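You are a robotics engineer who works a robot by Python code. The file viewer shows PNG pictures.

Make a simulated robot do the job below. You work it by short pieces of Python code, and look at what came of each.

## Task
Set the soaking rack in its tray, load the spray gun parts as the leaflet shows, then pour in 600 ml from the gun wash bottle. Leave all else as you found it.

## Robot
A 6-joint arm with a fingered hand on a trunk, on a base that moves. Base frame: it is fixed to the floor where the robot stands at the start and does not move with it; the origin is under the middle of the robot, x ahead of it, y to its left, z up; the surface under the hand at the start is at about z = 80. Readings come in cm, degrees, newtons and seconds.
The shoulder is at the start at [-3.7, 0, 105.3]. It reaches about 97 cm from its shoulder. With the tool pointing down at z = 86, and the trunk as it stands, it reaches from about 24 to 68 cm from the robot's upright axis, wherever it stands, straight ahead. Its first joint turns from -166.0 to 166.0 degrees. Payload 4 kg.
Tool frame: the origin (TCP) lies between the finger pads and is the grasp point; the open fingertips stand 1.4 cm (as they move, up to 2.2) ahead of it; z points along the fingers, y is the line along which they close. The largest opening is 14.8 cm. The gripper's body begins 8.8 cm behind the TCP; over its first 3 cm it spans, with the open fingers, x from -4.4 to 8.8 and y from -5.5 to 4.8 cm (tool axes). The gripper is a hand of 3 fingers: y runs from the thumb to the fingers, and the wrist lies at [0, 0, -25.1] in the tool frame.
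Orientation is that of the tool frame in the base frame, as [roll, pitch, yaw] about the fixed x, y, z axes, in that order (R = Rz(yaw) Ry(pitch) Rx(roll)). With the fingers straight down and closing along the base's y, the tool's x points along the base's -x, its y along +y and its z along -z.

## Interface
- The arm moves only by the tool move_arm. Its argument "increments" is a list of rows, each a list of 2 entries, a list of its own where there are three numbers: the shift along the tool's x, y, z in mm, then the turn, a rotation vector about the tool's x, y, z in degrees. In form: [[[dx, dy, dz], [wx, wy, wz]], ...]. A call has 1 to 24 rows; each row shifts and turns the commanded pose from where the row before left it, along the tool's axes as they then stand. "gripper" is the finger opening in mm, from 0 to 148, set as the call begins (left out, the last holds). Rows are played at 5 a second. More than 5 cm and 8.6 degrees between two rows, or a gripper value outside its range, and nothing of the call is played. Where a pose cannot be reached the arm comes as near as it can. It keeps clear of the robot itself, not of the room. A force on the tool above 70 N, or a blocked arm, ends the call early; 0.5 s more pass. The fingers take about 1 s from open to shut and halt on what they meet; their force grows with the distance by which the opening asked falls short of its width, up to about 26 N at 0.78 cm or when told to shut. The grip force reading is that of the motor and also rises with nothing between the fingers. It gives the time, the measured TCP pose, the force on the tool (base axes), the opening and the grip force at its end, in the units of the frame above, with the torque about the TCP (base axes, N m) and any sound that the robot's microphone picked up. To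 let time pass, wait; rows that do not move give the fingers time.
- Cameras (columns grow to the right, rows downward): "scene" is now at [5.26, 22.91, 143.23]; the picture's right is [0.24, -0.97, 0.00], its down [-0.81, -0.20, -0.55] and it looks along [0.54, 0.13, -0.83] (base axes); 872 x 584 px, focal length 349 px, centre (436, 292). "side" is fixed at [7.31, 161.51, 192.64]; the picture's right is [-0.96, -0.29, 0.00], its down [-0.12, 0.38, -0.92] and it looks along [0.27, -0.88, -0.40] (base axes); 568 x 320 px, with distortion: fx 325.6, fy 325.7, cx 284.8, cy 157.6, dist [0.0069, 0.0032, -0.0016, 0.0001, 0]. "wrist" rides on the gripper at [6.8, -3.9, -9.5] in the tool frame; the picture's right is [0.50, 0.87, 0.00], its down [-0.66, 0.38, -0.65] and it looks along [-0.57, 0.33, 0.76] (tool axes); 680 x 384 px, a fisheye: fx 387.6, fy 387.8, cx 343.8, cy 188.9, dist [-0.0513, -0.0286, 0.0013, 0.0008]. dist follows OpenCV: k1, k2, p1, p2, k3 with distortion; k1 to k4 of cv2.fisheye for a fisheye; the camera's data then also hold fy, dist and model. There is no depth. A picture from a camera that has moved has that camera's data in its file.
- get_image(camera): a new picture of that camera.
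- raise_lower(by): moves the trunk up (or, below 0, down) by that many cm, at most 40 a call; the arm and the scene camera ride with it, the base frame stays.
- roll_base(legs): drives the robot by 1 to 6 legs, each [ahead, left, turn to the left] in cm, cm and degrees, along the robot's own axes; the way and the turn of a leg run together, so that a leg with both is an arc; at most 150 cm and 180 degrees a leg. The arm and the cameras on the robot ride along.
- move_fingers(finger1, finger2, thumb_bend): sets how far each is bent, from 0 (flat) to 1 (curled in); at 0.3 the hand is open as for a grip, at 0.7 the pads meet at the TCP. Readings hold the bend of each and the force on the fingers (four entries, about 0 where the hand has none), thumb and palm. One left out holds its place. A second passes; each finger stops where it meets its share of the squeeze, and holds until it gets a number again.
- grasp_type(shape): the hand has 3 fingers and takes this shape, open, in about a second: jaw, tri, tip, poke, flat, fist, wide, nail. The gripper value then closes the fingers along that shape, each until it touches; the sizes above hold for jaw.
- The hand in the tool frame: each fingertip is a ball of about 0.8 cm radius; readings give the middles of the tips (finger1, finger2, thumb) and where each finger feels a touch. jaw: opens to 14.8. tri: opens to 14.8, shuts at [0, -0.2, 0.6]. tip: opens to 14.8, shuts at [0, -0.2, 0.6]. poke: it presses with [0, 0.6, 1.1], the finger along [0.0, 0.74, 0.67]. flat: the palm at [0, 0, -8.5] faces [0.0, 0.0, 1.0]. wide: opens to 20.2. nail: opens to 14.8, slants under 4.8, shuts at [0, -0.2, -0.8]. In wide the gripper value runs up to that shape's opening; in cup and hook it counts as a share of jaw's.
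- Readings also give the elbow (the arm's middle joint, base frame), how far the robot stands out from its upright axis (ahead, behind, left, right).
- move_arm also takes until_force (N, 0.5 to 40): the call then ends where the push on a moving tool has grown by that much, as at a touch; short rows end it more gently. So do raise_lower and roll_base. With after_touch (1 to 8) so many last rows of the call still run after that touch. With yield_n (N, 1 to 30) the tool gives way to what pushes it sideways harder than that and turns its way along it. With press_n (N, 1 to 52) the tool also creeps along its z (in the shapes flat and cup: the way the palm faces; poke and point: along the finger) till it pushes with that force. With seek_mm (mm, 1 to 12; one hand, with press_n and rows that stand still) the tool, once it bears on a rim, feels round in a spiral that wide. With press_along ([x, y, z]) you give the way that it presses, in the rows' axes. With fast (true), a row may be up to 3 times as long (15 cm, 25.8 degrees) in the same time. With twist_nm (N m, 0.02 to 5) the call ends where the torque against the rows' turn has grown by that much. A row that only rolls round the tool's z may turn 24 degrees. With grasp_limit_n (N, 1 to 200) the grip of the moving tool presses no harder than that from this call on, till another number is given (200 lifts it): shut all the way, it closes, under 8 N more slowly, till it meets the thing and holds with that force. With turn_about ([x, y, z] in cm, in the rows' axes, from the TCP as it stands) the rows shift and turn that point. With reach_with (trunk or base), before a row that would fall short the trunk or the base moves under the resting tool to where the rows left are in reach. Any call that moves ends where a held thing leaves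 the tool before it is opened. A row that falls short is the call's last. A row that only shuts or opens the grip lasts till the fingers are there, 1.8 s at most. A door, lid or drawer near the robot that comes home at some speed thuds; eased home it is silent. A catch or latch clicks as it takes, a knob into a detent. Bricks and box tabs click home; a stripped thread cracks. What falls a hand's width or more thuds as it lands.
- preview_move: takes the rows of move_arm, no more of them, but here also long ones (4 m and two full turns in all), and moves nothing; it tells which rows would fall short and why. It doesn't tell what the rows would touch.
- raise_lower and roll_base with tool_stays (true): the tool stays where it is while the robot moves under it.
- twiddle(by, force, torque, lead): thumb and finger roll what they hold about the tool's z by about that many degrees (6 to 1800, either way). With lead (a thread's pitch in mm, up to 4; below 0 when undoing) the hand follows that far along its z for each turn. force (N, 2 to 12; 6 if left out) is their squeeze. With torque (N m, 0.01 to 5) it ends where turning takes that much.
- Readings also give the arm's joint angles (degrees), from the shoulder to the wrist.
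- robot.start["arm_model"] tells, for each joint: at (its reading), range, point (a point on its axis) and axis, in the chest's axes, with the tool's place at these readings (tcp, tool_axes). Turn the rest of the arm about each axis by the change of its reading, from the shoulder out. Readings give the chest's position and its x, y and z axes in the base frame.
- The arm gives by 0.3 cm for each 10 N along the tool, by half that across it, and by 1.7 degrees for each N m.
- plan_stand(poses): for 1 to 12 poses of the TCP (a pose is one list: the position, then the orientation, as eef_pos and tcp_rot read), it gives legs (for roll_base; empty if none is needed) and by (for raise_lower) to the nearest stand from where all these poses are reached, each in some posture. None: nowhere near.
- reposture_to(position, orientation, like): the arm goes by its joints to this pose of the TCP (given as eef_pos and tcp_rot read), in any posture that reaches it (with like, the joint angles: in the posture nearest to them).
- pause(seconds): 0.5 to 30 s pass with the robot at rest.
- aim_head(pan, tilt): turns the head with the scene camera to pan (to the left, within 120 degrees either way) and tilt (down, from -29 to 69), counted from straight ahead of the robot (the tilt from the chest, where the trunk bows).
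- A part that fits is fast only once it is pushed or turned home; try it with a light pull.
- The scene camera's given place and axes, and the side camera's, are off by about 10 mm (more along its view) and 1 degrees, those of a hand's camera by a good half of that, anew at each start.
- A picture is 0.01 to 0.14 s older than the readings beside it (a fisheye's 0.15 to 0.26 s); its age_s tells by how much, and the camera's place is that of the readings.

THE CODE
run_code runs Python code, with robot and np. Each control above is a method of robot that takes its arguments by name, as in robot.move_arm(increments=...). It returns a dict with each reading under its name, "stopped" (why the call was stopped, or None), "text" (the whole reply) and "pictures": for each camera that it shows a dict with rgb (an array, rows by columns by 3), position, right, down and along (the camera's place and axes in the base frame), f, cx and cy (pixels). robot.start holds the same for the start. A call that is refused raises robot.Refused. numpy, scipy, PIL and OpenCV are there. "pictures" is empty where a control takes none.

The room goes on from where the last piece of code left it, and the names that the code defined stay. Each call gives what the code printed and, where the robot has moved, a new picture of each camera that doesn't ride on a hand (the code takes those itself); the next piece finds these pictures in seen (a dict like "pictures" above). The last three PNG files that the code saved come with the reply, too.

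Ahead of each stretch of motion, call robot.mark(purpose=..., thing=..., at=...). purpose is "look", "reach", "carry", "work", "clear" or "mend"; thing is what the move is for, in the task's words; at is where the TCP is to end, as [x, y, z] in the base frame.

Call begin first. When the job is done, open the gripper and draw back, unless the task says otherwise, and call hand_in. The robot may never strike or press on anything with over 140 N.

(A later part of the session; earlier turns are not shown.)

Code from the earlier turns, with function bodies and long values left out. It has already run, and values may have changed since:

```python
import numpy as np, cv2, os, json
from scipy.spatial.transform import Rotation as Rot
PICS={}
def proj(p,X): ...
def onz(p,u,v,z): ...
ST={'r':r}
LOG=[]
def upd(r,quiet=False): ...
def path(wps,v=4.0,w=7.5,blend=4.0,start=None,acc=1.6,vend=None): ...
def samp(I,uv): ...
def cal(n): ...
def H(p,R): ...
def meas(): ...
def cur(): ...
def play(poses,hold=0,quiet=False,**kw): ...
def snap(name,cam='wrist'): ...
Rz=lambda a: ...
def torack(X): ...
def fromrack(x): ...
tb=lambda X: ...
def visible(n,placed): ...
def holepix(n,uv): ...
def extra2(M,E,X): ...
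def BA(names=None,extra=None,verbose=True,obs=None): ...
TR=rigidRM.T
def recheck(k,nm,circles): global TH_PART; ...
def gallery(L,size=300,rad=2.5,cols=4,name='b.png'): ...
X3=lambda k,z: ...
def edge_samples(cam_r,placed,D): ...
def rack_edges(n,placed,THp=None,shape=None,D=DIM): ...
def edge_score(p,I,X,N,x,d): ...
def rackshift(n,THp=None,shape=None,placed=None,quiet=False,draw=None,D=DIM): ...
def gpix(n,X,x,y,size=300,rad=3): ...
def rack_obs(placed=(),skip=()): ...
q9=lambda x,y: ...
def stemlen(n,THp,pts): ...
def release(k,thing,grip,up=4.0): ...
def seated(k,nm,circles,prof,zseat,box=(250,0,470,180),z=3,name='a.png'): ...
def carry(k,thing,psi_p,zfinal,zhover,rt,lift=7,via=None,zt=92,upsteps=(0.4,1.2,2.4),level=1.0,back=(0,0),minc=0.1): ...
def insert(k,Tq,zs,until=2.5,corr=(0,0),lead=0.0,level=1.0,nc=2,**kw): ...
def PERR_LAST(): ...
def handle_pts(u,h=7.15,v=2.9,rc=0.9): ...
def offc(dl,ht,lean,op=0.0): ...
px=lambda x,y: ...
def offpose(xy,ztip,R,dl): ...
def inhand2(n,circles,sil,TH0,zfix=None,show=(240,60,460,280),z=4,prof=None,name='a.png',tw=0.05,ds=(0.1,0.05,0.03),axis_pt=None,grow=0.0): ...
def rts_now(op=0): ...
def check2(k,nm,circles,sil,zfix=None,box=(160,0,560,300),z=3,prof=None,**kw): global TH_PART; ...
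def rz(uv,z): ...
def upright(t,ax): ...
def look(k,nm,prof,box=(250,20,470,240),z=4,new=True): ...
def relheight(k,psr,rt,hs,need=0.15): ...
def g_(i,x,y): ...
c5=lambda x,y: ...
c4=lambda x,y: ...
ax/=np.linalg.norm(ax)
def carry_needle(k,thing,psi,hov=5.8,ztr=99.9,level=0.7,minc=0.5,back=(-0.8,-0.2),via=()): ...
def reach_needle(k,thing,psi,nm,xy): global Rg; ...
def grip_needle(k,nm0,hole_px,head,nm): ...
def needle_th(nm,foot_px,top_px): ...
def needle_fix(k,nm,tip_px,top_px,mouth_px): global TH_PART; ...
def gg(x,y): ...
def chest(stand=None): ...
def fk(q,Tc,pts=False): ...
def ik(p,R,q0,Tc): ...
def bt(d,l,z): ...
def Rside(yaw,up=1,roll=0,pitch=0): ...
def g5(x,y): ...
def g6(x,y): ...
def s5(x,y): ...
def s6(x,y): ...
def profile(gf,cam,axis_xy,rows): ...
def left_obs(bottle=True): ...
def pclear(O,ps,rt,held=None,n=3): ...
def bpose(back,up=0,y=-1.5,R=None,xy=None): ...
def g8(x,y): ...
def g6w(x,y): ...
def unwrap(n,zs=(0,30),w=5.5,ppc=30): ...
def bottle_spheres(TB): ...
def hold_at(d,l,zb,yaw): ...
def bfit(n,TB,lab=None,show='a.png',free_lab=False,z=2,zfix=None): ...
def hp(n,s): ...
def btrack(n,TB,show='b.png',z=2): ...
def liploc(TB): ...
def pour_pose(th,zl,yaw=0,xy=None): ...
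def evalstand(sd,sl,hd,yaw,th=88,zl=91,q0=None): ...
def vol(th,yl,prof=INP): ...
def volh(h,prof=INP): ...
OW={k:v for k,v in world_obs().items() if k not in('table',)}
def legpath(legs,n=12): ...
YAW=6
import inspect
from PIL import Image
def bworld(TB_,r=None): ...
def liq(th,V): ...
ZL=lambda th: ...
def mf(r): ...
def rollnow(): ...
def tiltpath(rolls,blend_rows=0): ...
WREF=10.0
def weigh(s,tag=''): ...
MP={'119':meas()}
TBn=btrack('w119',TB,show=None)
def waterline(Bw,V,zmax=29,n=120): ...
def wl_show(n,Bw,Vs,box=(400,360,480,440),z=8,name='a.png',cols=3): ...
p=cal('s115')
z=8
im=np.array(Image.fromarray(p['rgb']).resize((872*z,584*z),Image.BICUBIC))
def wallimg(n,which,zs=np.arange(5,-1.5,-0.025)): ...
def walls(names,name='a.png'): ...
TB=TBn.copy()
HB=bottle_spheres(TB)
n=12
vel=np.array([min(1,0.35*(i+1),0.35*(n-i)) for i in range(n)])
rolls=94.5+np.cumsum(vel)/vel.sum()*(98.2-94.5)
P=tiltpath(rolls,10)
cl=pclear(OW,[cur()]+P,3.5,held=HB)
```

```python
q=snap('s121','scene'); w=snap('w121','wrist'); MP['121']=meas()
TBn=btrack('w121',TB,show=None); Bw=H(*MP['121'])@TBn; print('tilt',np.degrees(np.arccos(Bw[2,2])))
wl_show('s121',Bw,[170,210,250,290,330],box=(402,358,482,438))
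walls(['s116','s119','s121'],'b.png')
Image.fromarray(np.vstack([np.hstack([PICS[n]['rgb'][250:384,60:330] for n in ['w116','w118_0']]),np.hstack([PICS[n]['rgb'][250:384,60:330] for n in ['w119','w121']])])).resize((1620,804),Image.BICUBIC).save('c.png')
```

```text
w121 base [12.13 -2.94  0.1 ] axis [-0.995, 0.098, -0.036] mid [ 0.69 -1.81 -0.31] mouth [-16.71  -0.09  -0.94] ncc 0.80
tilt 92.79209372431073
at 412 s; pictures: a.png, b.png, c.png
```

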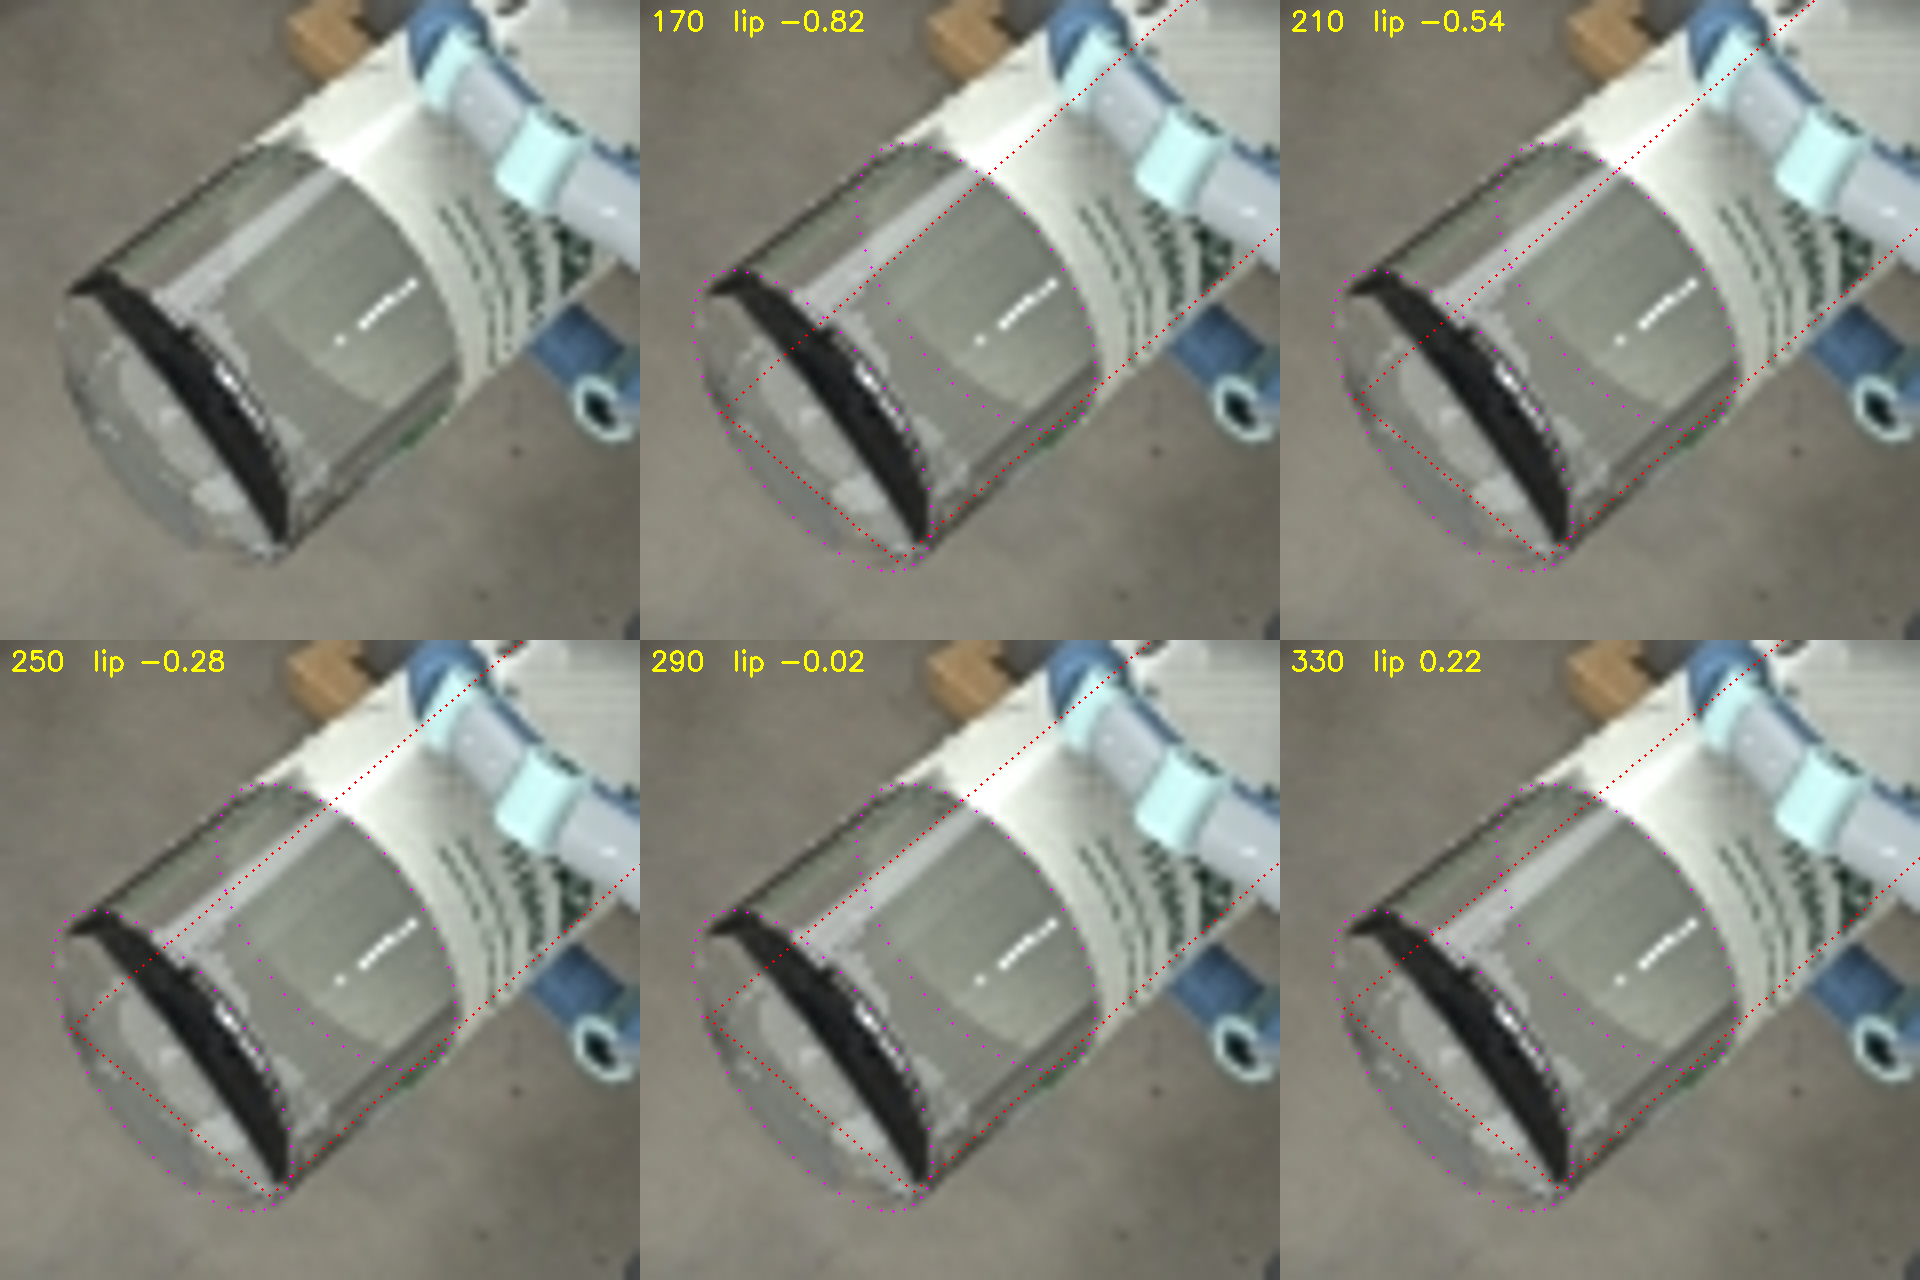

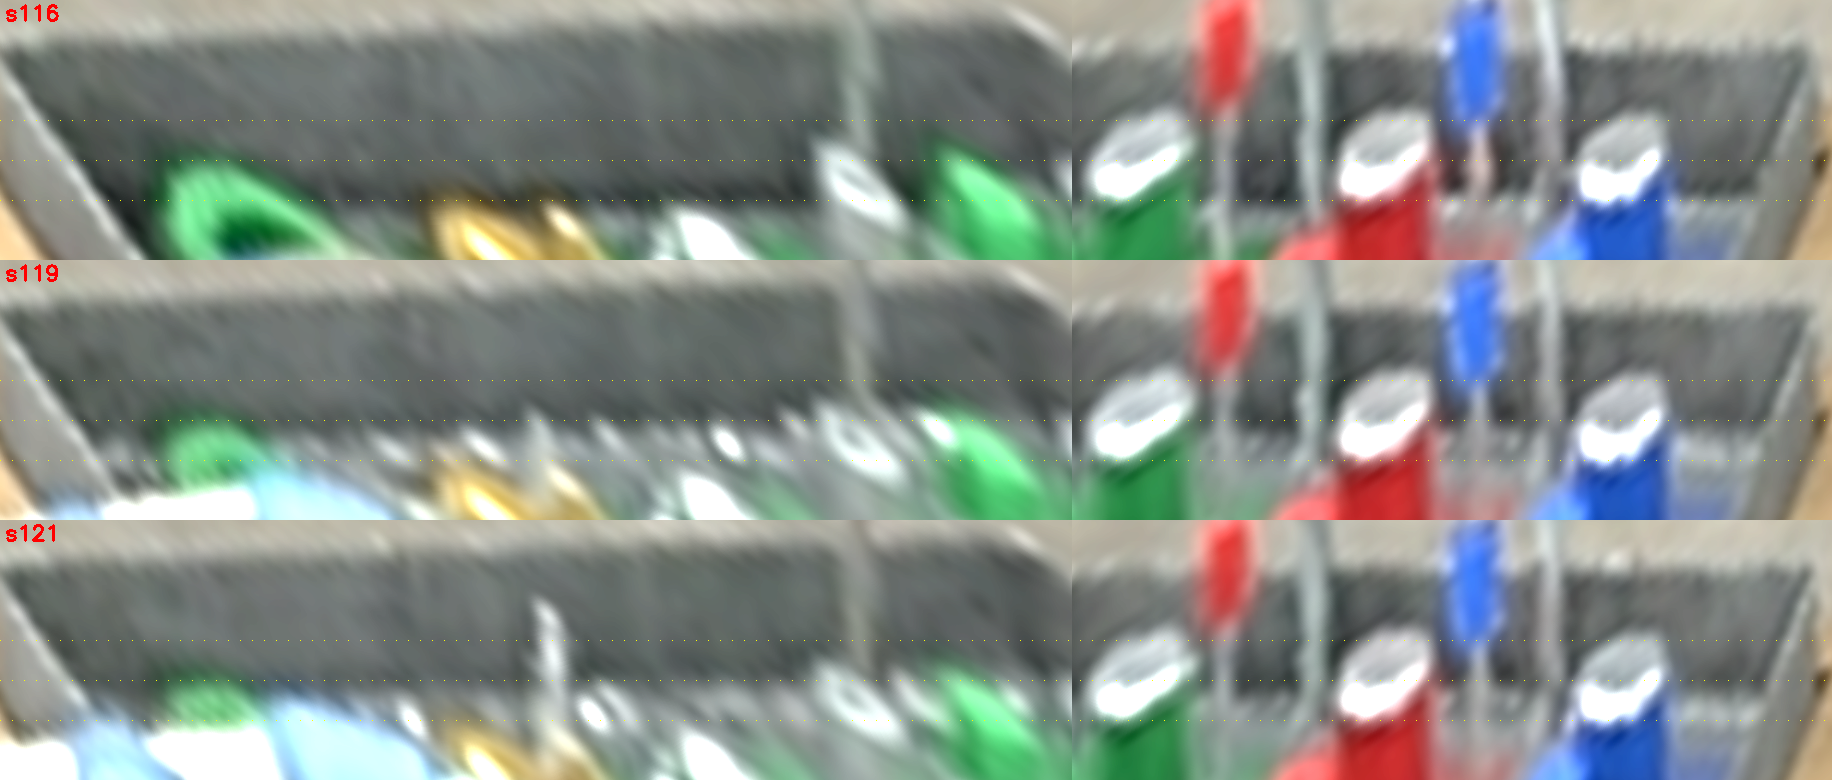

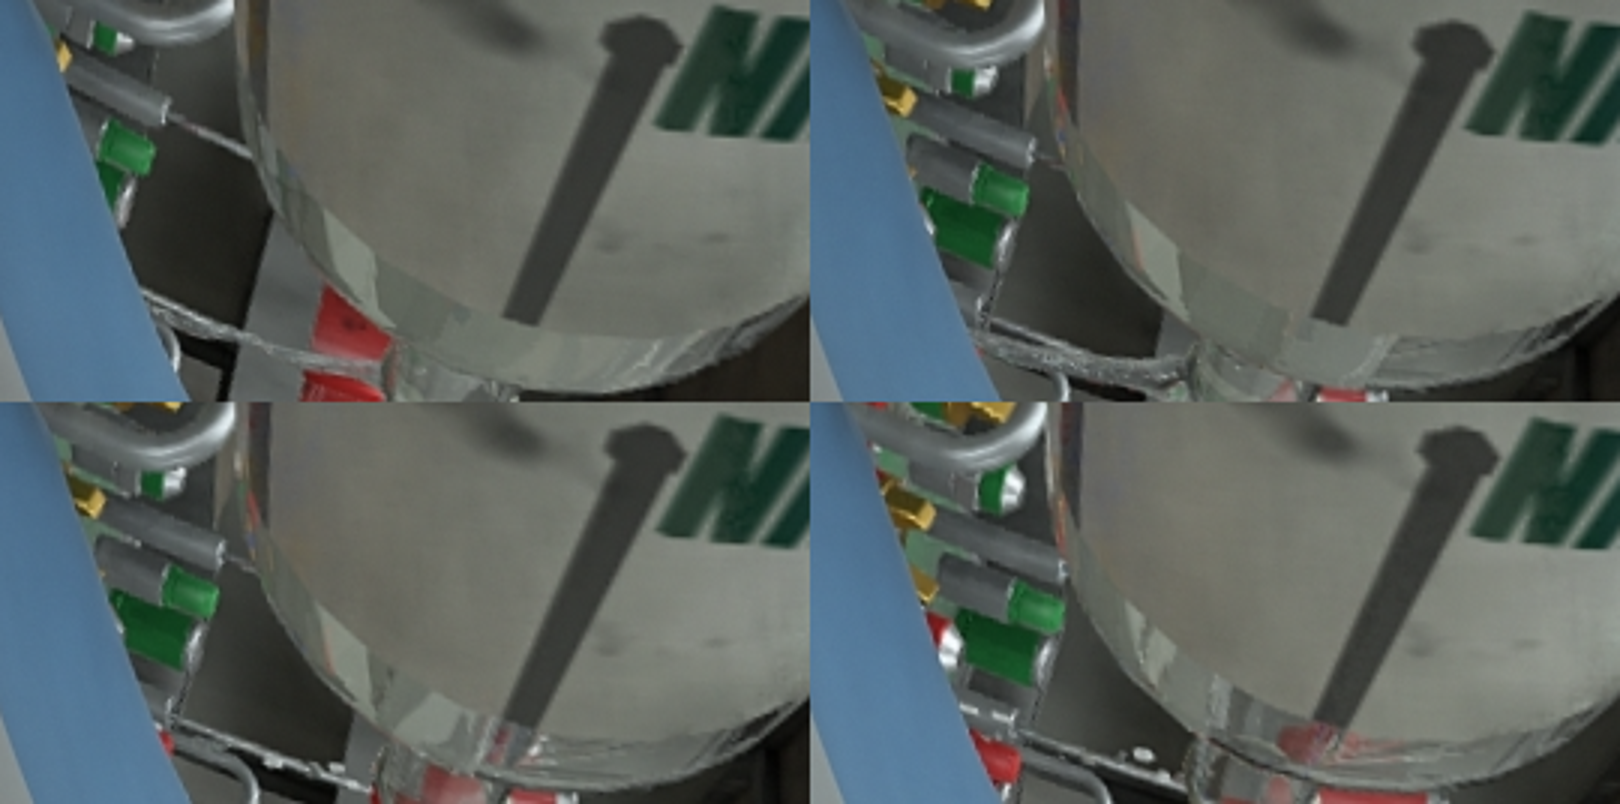

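```python
ims=[]
for n in ['s117','s119','s120','s121']:
    a=np.array(Image.fromarray(PICS[n]['rgb']).crop((435,295,595,405)).resize((160*6,110*6),Image.BICUBIC)).astype(float)
    ims.append(np.clip(255*(a/255*1.35)**0.9,0,255).astype(np.uint8))
Image.fromarray(np.vstack([np.hstack(ims[:2]),np.hstack(ims[2:])])).save('a.png')
a=PICS['s121']['rgb'].astype(float); b=PICS['s115']['rgb'].astype(float)
dd=np.clip(128+3*(a-b),0,255).astype(np.uint8)
Image.fromarray(dd).crop((380,270,640,500)).resize((1300,1150),Image.BICUBIC).save('b.png')
for n in ['s115','s116','s117','s118_0','s118_3','s118','s119','s120','s121']:
    a,s,zs=wallimg(n,'end'); g=a.astype(float).mean(2); pr=g[:,(s<-5.7)&(s>-7)].mean(1)
    print(n.ljust(7),[int(np.interp(-z_,-zs,pr)) for z_ in np.arange(2,-0.7,-0.2)])
print(np.round(np.arange(2,-0.7,-0.2),1))
```

```text
s115    [62, 59, 56, 53, 50, 49, 49, 49, 44, 39, 47, 62, 67, 66]
s116    [60, 58, 55, 51, 49, 48, 48, 45, 40, 46, 68, 86, 84, 77]
s117    [60, 57, 54, 51, 49, 48, 47, 43, 44, 58, 76, 82, 77, 74]
s118_0  [60, 57, 53, 49, 47, 56, 68, 78, 91, 99, 92, 81, 76, 76]
s118_3  [59, 57, 53, 49, 46, 51, 63, 78, 92, 101, 96, 83, 77, 78]
s118    [58, 56, 53, 48, 45, 50, 64, 75, 83, 93, 95, 85, 76, 76]
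s119    [58, 56, 53, 49, 46, 49, 60, 76, 90, 97, 94, 83, 76, 77]
s120    [59, 56, 52, 48, 44, 47, 59, 72, 81, 87, 86, 77, 74, 75]
s121    [59, 56, 53, 49, 46, 45, 53, 69, 86, 96, 92, 81, 76, 77]
[ 2.   1.8  1.6  1.4  1.2  1.   0.8  0.6  0.4  0.2  0.  -0.2 -0.4 -0.6]
at 412 s; pictures: a.png, b.png
```

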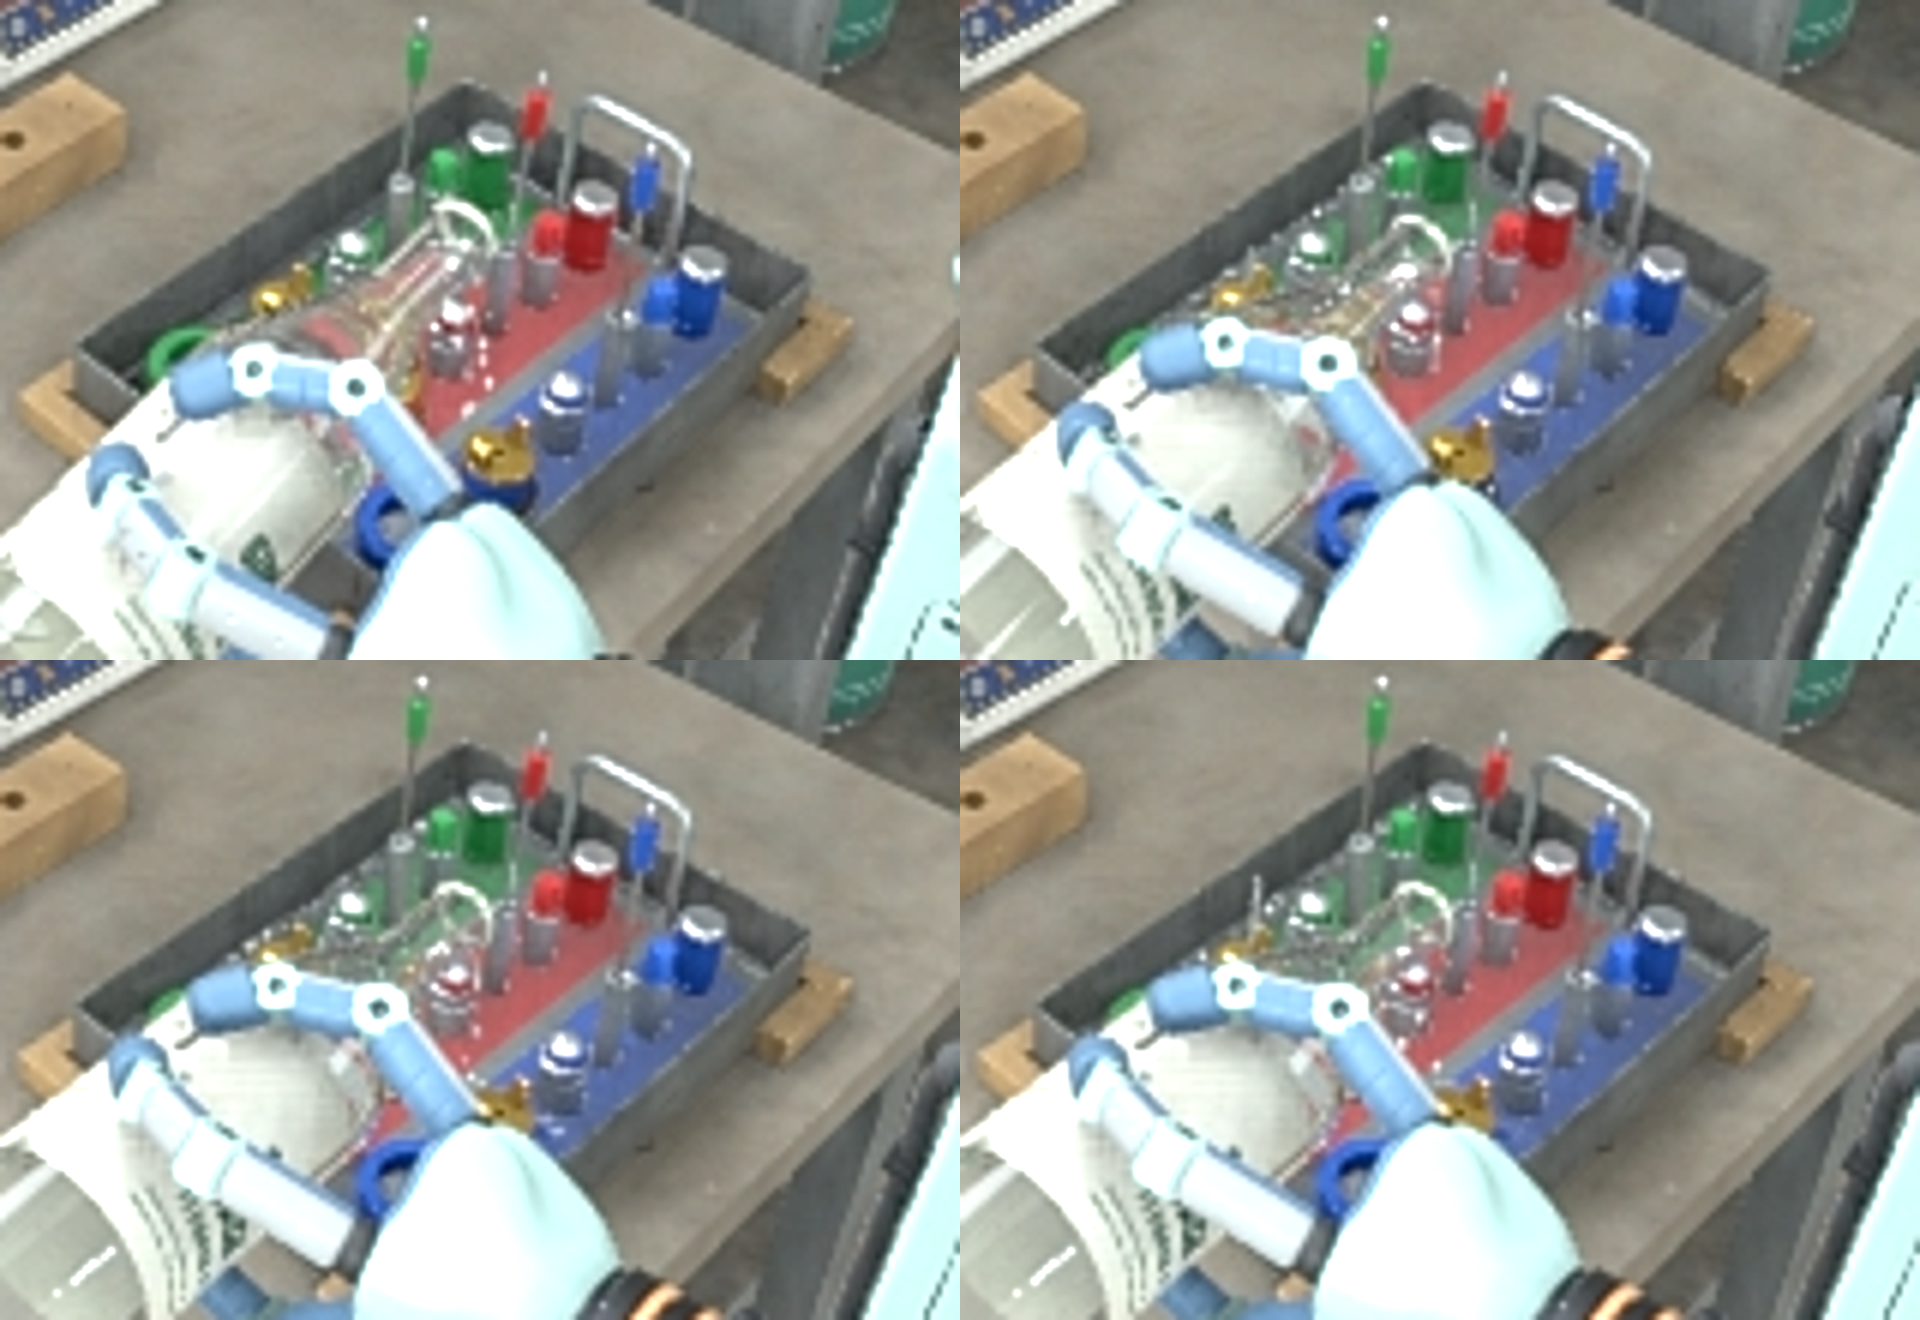

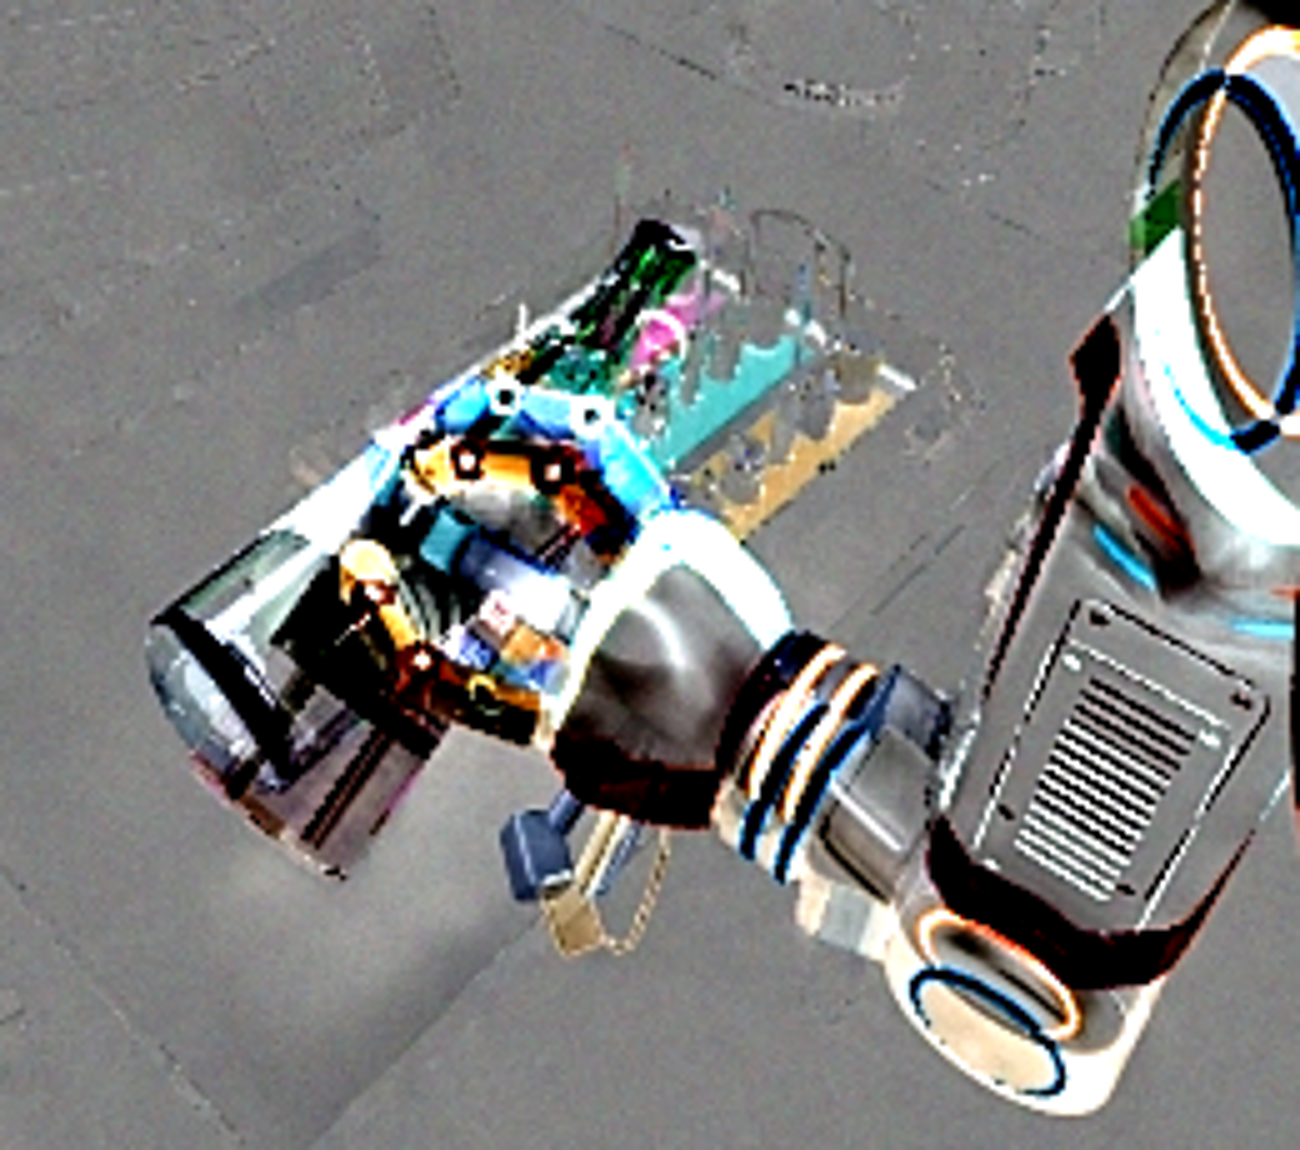

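```python
TB=TBn.copy(); HB=bottle_spheres(TB)
p0,R0=cur(); lip=p0+R0@liploc(TB)
P=[]
for a in [0.2,0.5,0.75,0.9]:
    R=R0@Rz(a); P.append((lip-R@liploc(TB),R))
r=play(P)
w_=weigh(3.0); ff=ST['r']['finger forces']; print('   by fingers %.2f'%(ff[4]-ff[0]-ff[1]))
w_=weigh(4.0); ff=ST['r']['finger forces']; print('   by fingers %.2f'%(ff[4]-ff[0]-ff[1]))
q=snap('s122','scene'); w=snap('w122','wrist'); MP['122']=meas()
TBn=btrack('w122',TB,show=None); Bw=H(*MP['122'])@TBn; th=np.degrees(np.arccos(Bw[2,2])); print('tilt',th,'model left',vol(th,-0.40))
wl_show('s122',Bw,[150,190,230],box=(402,358,482,438),cols=2)
walls(['s119','s121','s122'],'b.png')
```

```text
t 415.2 p [34.77, 0.63, 95.55] psi -97.6 zax [0.991, -0.132, 0.0] F [-0.5, -0.2, -6.1] T [-0.02, -0.01, 0.02] w 7.28 g 26.2 ff [14.5, 17.8, 0.1]   ['touch: [[1.78, 1.67, 0.17], [-1.7, 1.88, 0.13], [0.0, -5.41, 0.49]]', "joints allow a turn about the tool's z of: [150.0, -190.0]"]
 t 418.3 roll 99.1 W 5.27 dW 4.73 T [-0.08, -0.01, 0.0] ff [14.5, 17.8, 0.0, 0.0, 37.5, 0.0] tips [[1.91, 2.22, 0.17], [-1.74, 2.49, 0.25], [0.01, -5.77, 0.56]] []
   by fingers 5.20
 t 422.4 roll 99.1 W 5.10 dW 4.90 T [-0.08, -0.02, -0.01] ff [14.4, 17.7, 0.1, 0.1, 37.5, 0.0] tips [[1.91, 2.22, 0.17], [-1.74, 2.49, 0.25], [0.01, -5.77, 0.56]] []
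   by fingers 5.40
w122 base [12.13 -2.92  0.09] axis [-0.995, 0.098, -0.036] mid [ 0.7  -1.8  -0.31] mouth [-16.71  -0.09  -0.94] ncc 0.80
tilt 93.55657840425117 model left 197.66470458438616
at 423 s; pictures: scene, side, a.png, b.png
```

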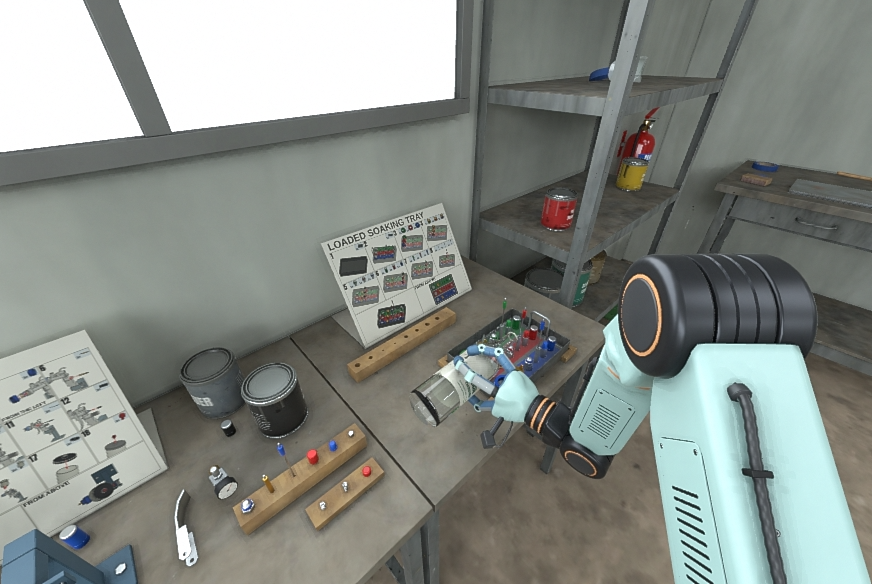

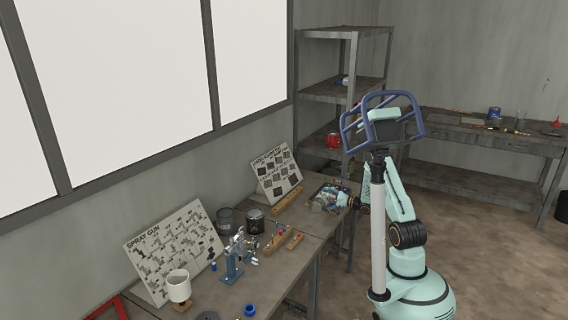

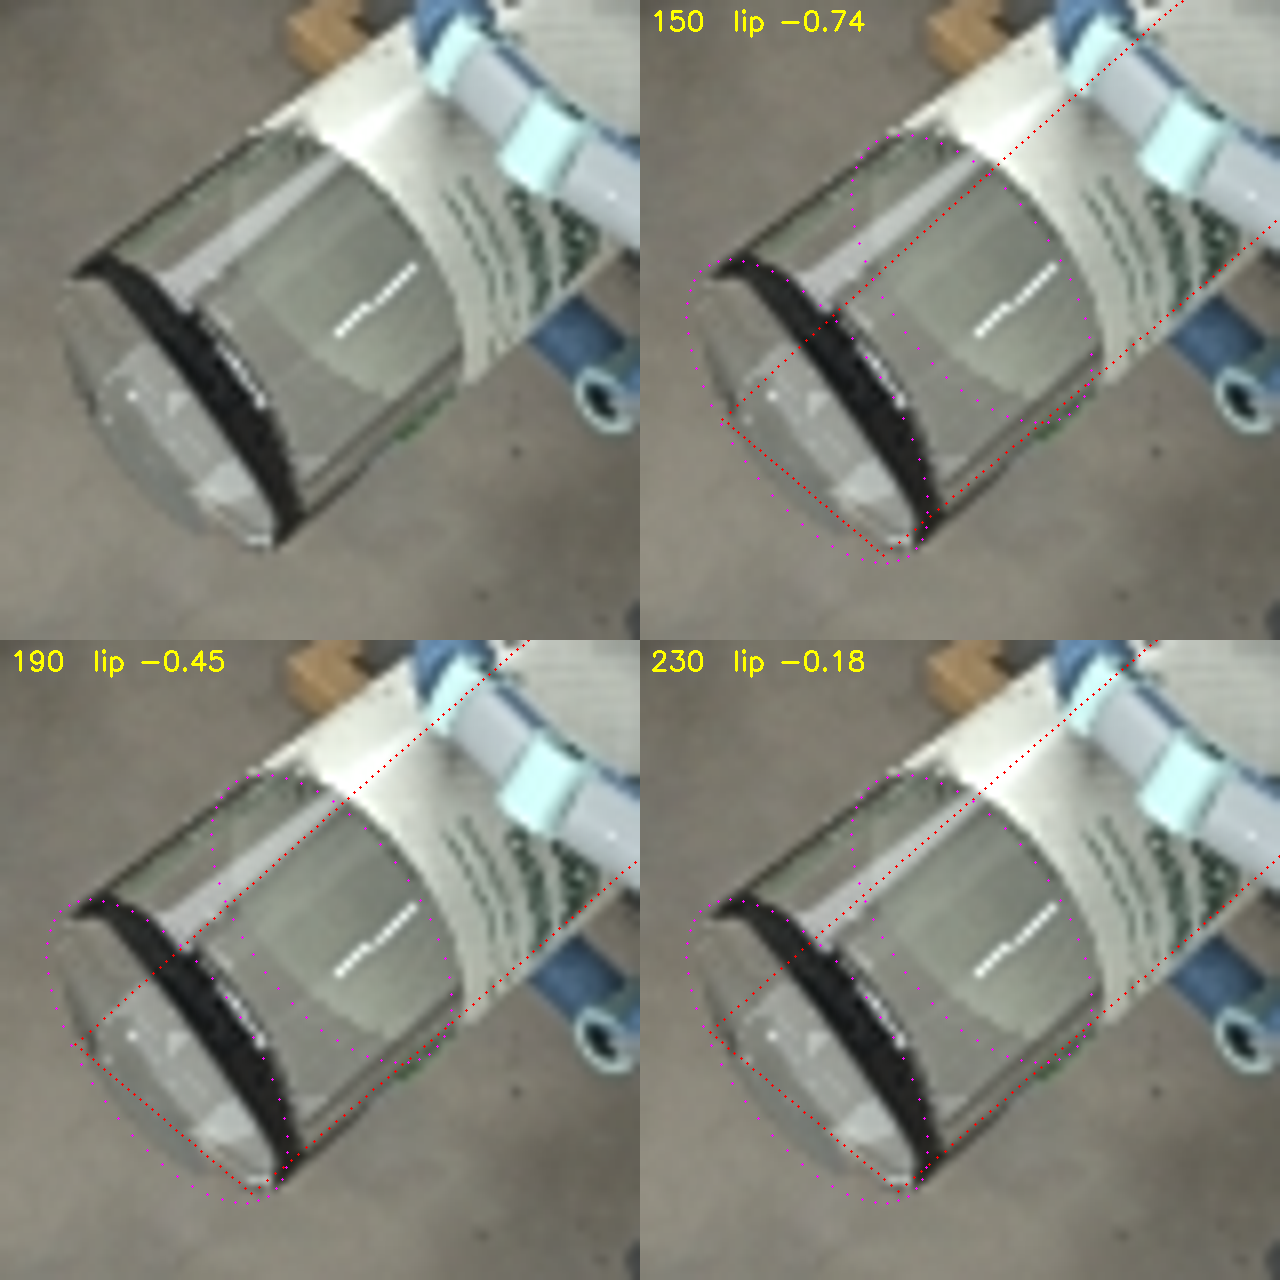

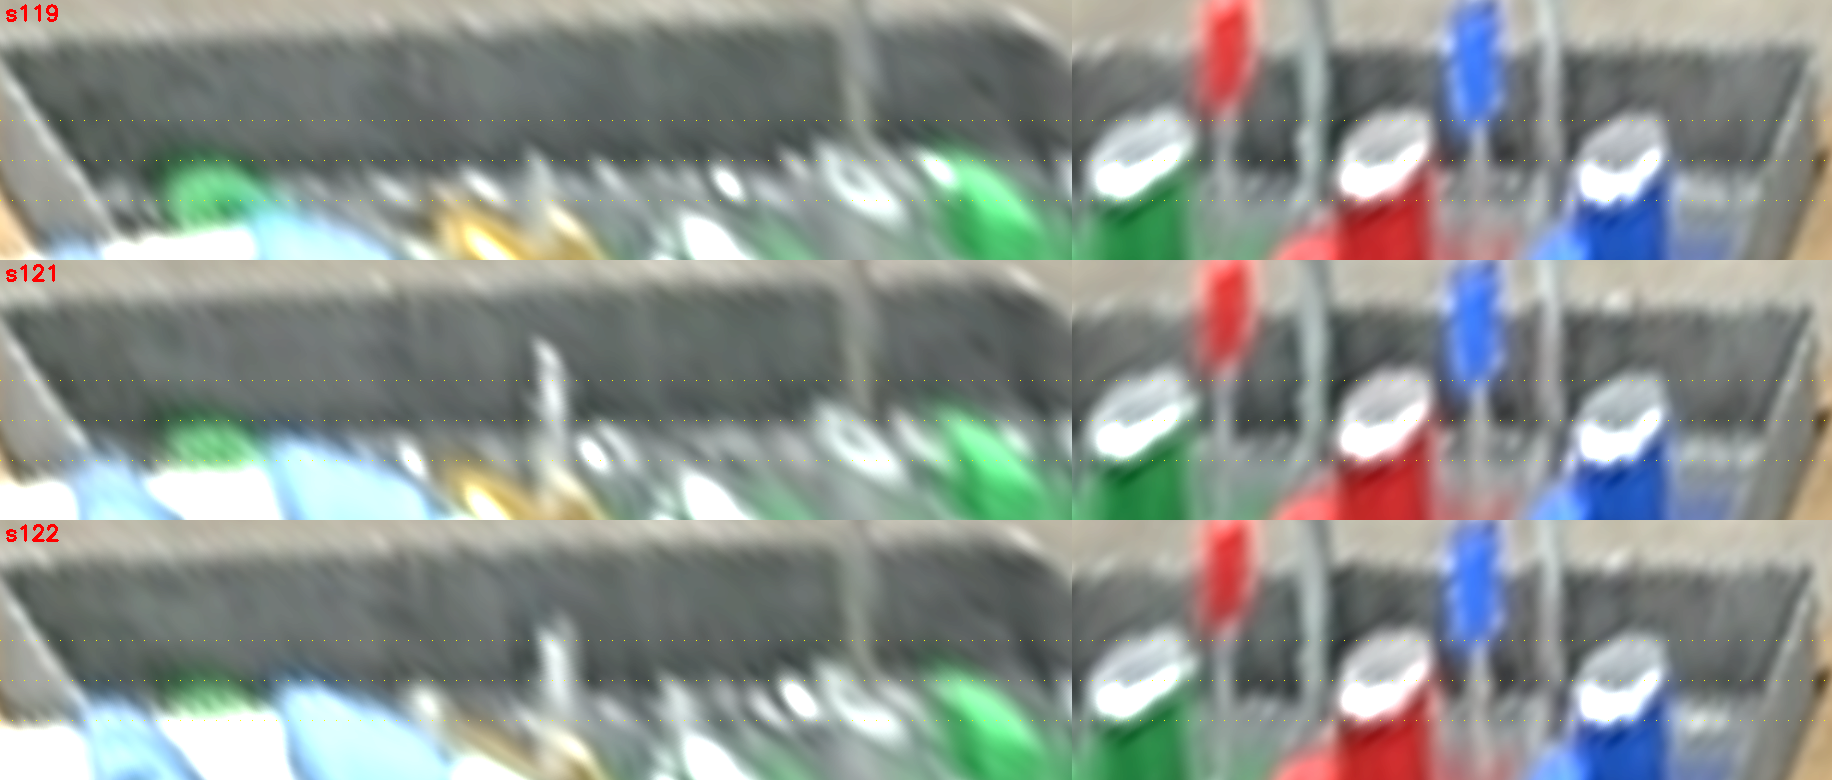

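```python
TB=TBn.copy(); HB=bottle_spheres(TB)
def Rup(yaw,T=None):
    T=TB if T is None else T
    R=Rside(yaw,-1); a=R@T[:3,2]; v=np.cross(a,[0,0,1.]); s=np.linalg.norm(v)
    return Rot.from_rotvec(v/s*np.arcsin(s)).as_matrix()@R
for l in LOG:
    if 340<l['clock']<357: print(l['clock'],l['eef_pos'],l['tcp_rot'],l['joint angles'],l['robot x, y, heading'])
PT=bt(30.6,17.2,99.5); RTv=Rup(-69.5)
wps=[pour_pose(88,93.1,YAW),pour_pose(72,96.9,YAW),(np.array([34.7,2.2,95.3]),Rside(YAW-6,-1,45)),(PT,RTv)]
P=path(wps,v=3.5,w=7.5,blend=1.5,acc=0.8); print(len(P))
print(pclear(OW,[cur()]+P,3.5,held=HB,n=5))
for p,R in P[::2]:
    B=H(p,R)@TB; print(np.round(tb(p),1),'tilt %.0f'%np.degrees(np.arccos(B[2,2])),'lip',np.round(torack(p+R@liploc(TB)),1))
```

```text
341.1 [67.66, 73.09, 93.75] [44.8, 89.9, 1.1] [-10.8, 42.4, 0.0, 108.2, 55.8, -80.6, -106.8] [6.96, 81.07, 0.6]
343.9 [53.09, 90.29, 99.61] [62.7, 89.9, 24.3] [-38.5, 31.1, 0.0, 125.9, 75.8, -92.8, -105.8] [6.97, 81.07, 0.6]
349.2 [33.74, 9.3, 99.47] [61.0, 89.8, -22.0] [-38.5, 31.1, 0.0, 125.9, 75.8, -92.8, -105.8] [-5.63, 35.64, -43.8]
354.9 [34.54, 2.13, 95.59] [90.2, 48.1, 82.4] [15.9, 34.3, 0.0, 128.6, -52.0, -87.6, -40.7] [-5.64, 35.61, -43.8]
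356.2 [34.54, 2.13, 95.59] [90.2, 48.1, 82.4] [15.9, 34.3, 0.0, 128.5, -52.0, -87.6, -40.7] [-5.64, 35.61, -43.8]
22
[(2.39, 'h-12_2', 'held', 0.08), (2.39, 'h-12_3', 'held', 0.08), (2.41, 'table', 'held', 0.4), (2.83, 'h-12_4', 'held', 0.12), (4.7, 'h-12_1', 'held', 0.12)]
[33.7  8.9 95. ] tilt 92 lip [-5.5 -2.9 10.7]
[33.6  9.2 94.1] tilt 85 lip [-5.4 -2.9 11.9]
[33.6  9.  93.2] tilt 71 lip [-5.4 -2.9 15. ]
[33.5  9.3 93.8] tilt 57 lip [-6.9 -3.7 19.6]
[33.2 10.2 95. ] tilt 42 lip [-9.8 -4.9 24.4]
[32.8 11.3 95.9] tilt 34 lip [-12.8  -6.8  27.2]
[32.3 12.6 96.7] tilt 27 lip [-16.1  -8.6  29.4]
[31.8 13.9 97.5] tilt 20 lip [-19.7  -9.7  31.4]
[31.3 15.2 98.3] tilt 12 lip [-23.6 -10.2  33.2]
[30.9 16.4 99. ] tilt 5 lip [-27.2 -10.2  34.5]
[30.6 17.1 99.4] tilt 1 lip [-29.1  -9.9  35.1]
at 423 s; pictures: none, as the robot has not moved
```

```python
for w_ in np.arange(6.0,8,0.1):
    P=path(wps,v=3.0,w=w_,blend=1.5,acc=0.9)
    if len(P)<=24: break
print(len(P),w_)
robot.mark(purpose='carry',thing='gun wash bottle: stop pouring and bring it upright',at=[float(x) for x in PT])
r=play(P)
r=upd(robot.pause(seconds=3)); print(r['joint angles'],r['fingertips'])
q=snap('s123','scene'); w=snap('w123','wrist'); d=snap('d123','side'); MP['123']=meas()
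TBn=btrack('w123',TB); Bw=H(*MP['123'])@TBn; th=np.degrees(np.arccos(Bw[2,2])); print('tilt',th,Bw[:3,3])
gallery([('s123',Bw[:3,3]+[0,0,8]),('s123',bt(34.4,-12,83))],size=900,rad=17,cols=2,name='a.png')
```

```text
24 6.399999999999999
t 427.8 p [33.75, 9.53, 99.55] psi 2.1 zax [0.125, -0.991, -0.041] F [0.0, 0.2, -4.3] T [-0.03, -0.08, 0.0] w 7.09 g 25.5 ff [18.2, 20.5, 0.0]   ['touch: [[1.78, 1.81, 0.2], [-1.29, 2.09, 0.09], [0.02, -5.28, 0.5]]', "joints allow a turn about the tool's z of: [270.0, -70.0]"]
t 430.8 p [33.79, 9.51, 99.58] psi 2.1 zax [0.127, -0.991, -0.041] F [0.2, -0.7, -5.1] T [-0.02, -0.1, 0.03] w 7.1 g 26.0 ff [18.6, 21.2, 0.1]   ['mean force: [0.02, 0.15, -5.08]', 'touch: [[1.68, 1.67, 0.23], [-1.42, 2.11, 0.1], [0.03, -5.32, 0.63]]']
[-38.7, 29.2, 0.0, 126.3, 76.4, -90.0, -101.6] [[1.89, 2.15, 0.21], [-1.33, 2.5, 0.11], [-0.01, -5.78, 0.62]]
w123 base [12.28 -2.9   0.46] axis [-0.993, 0.099, -0.061] mid [ 0.86 -1.77 -0.24] mouth [-16.53  -0.04  -1.31] ncc 0.73
tilt 1.060064814144054 [32.08  9.48 87.09]
at 431 s; pictures: scene, side, b.png, a.png
```

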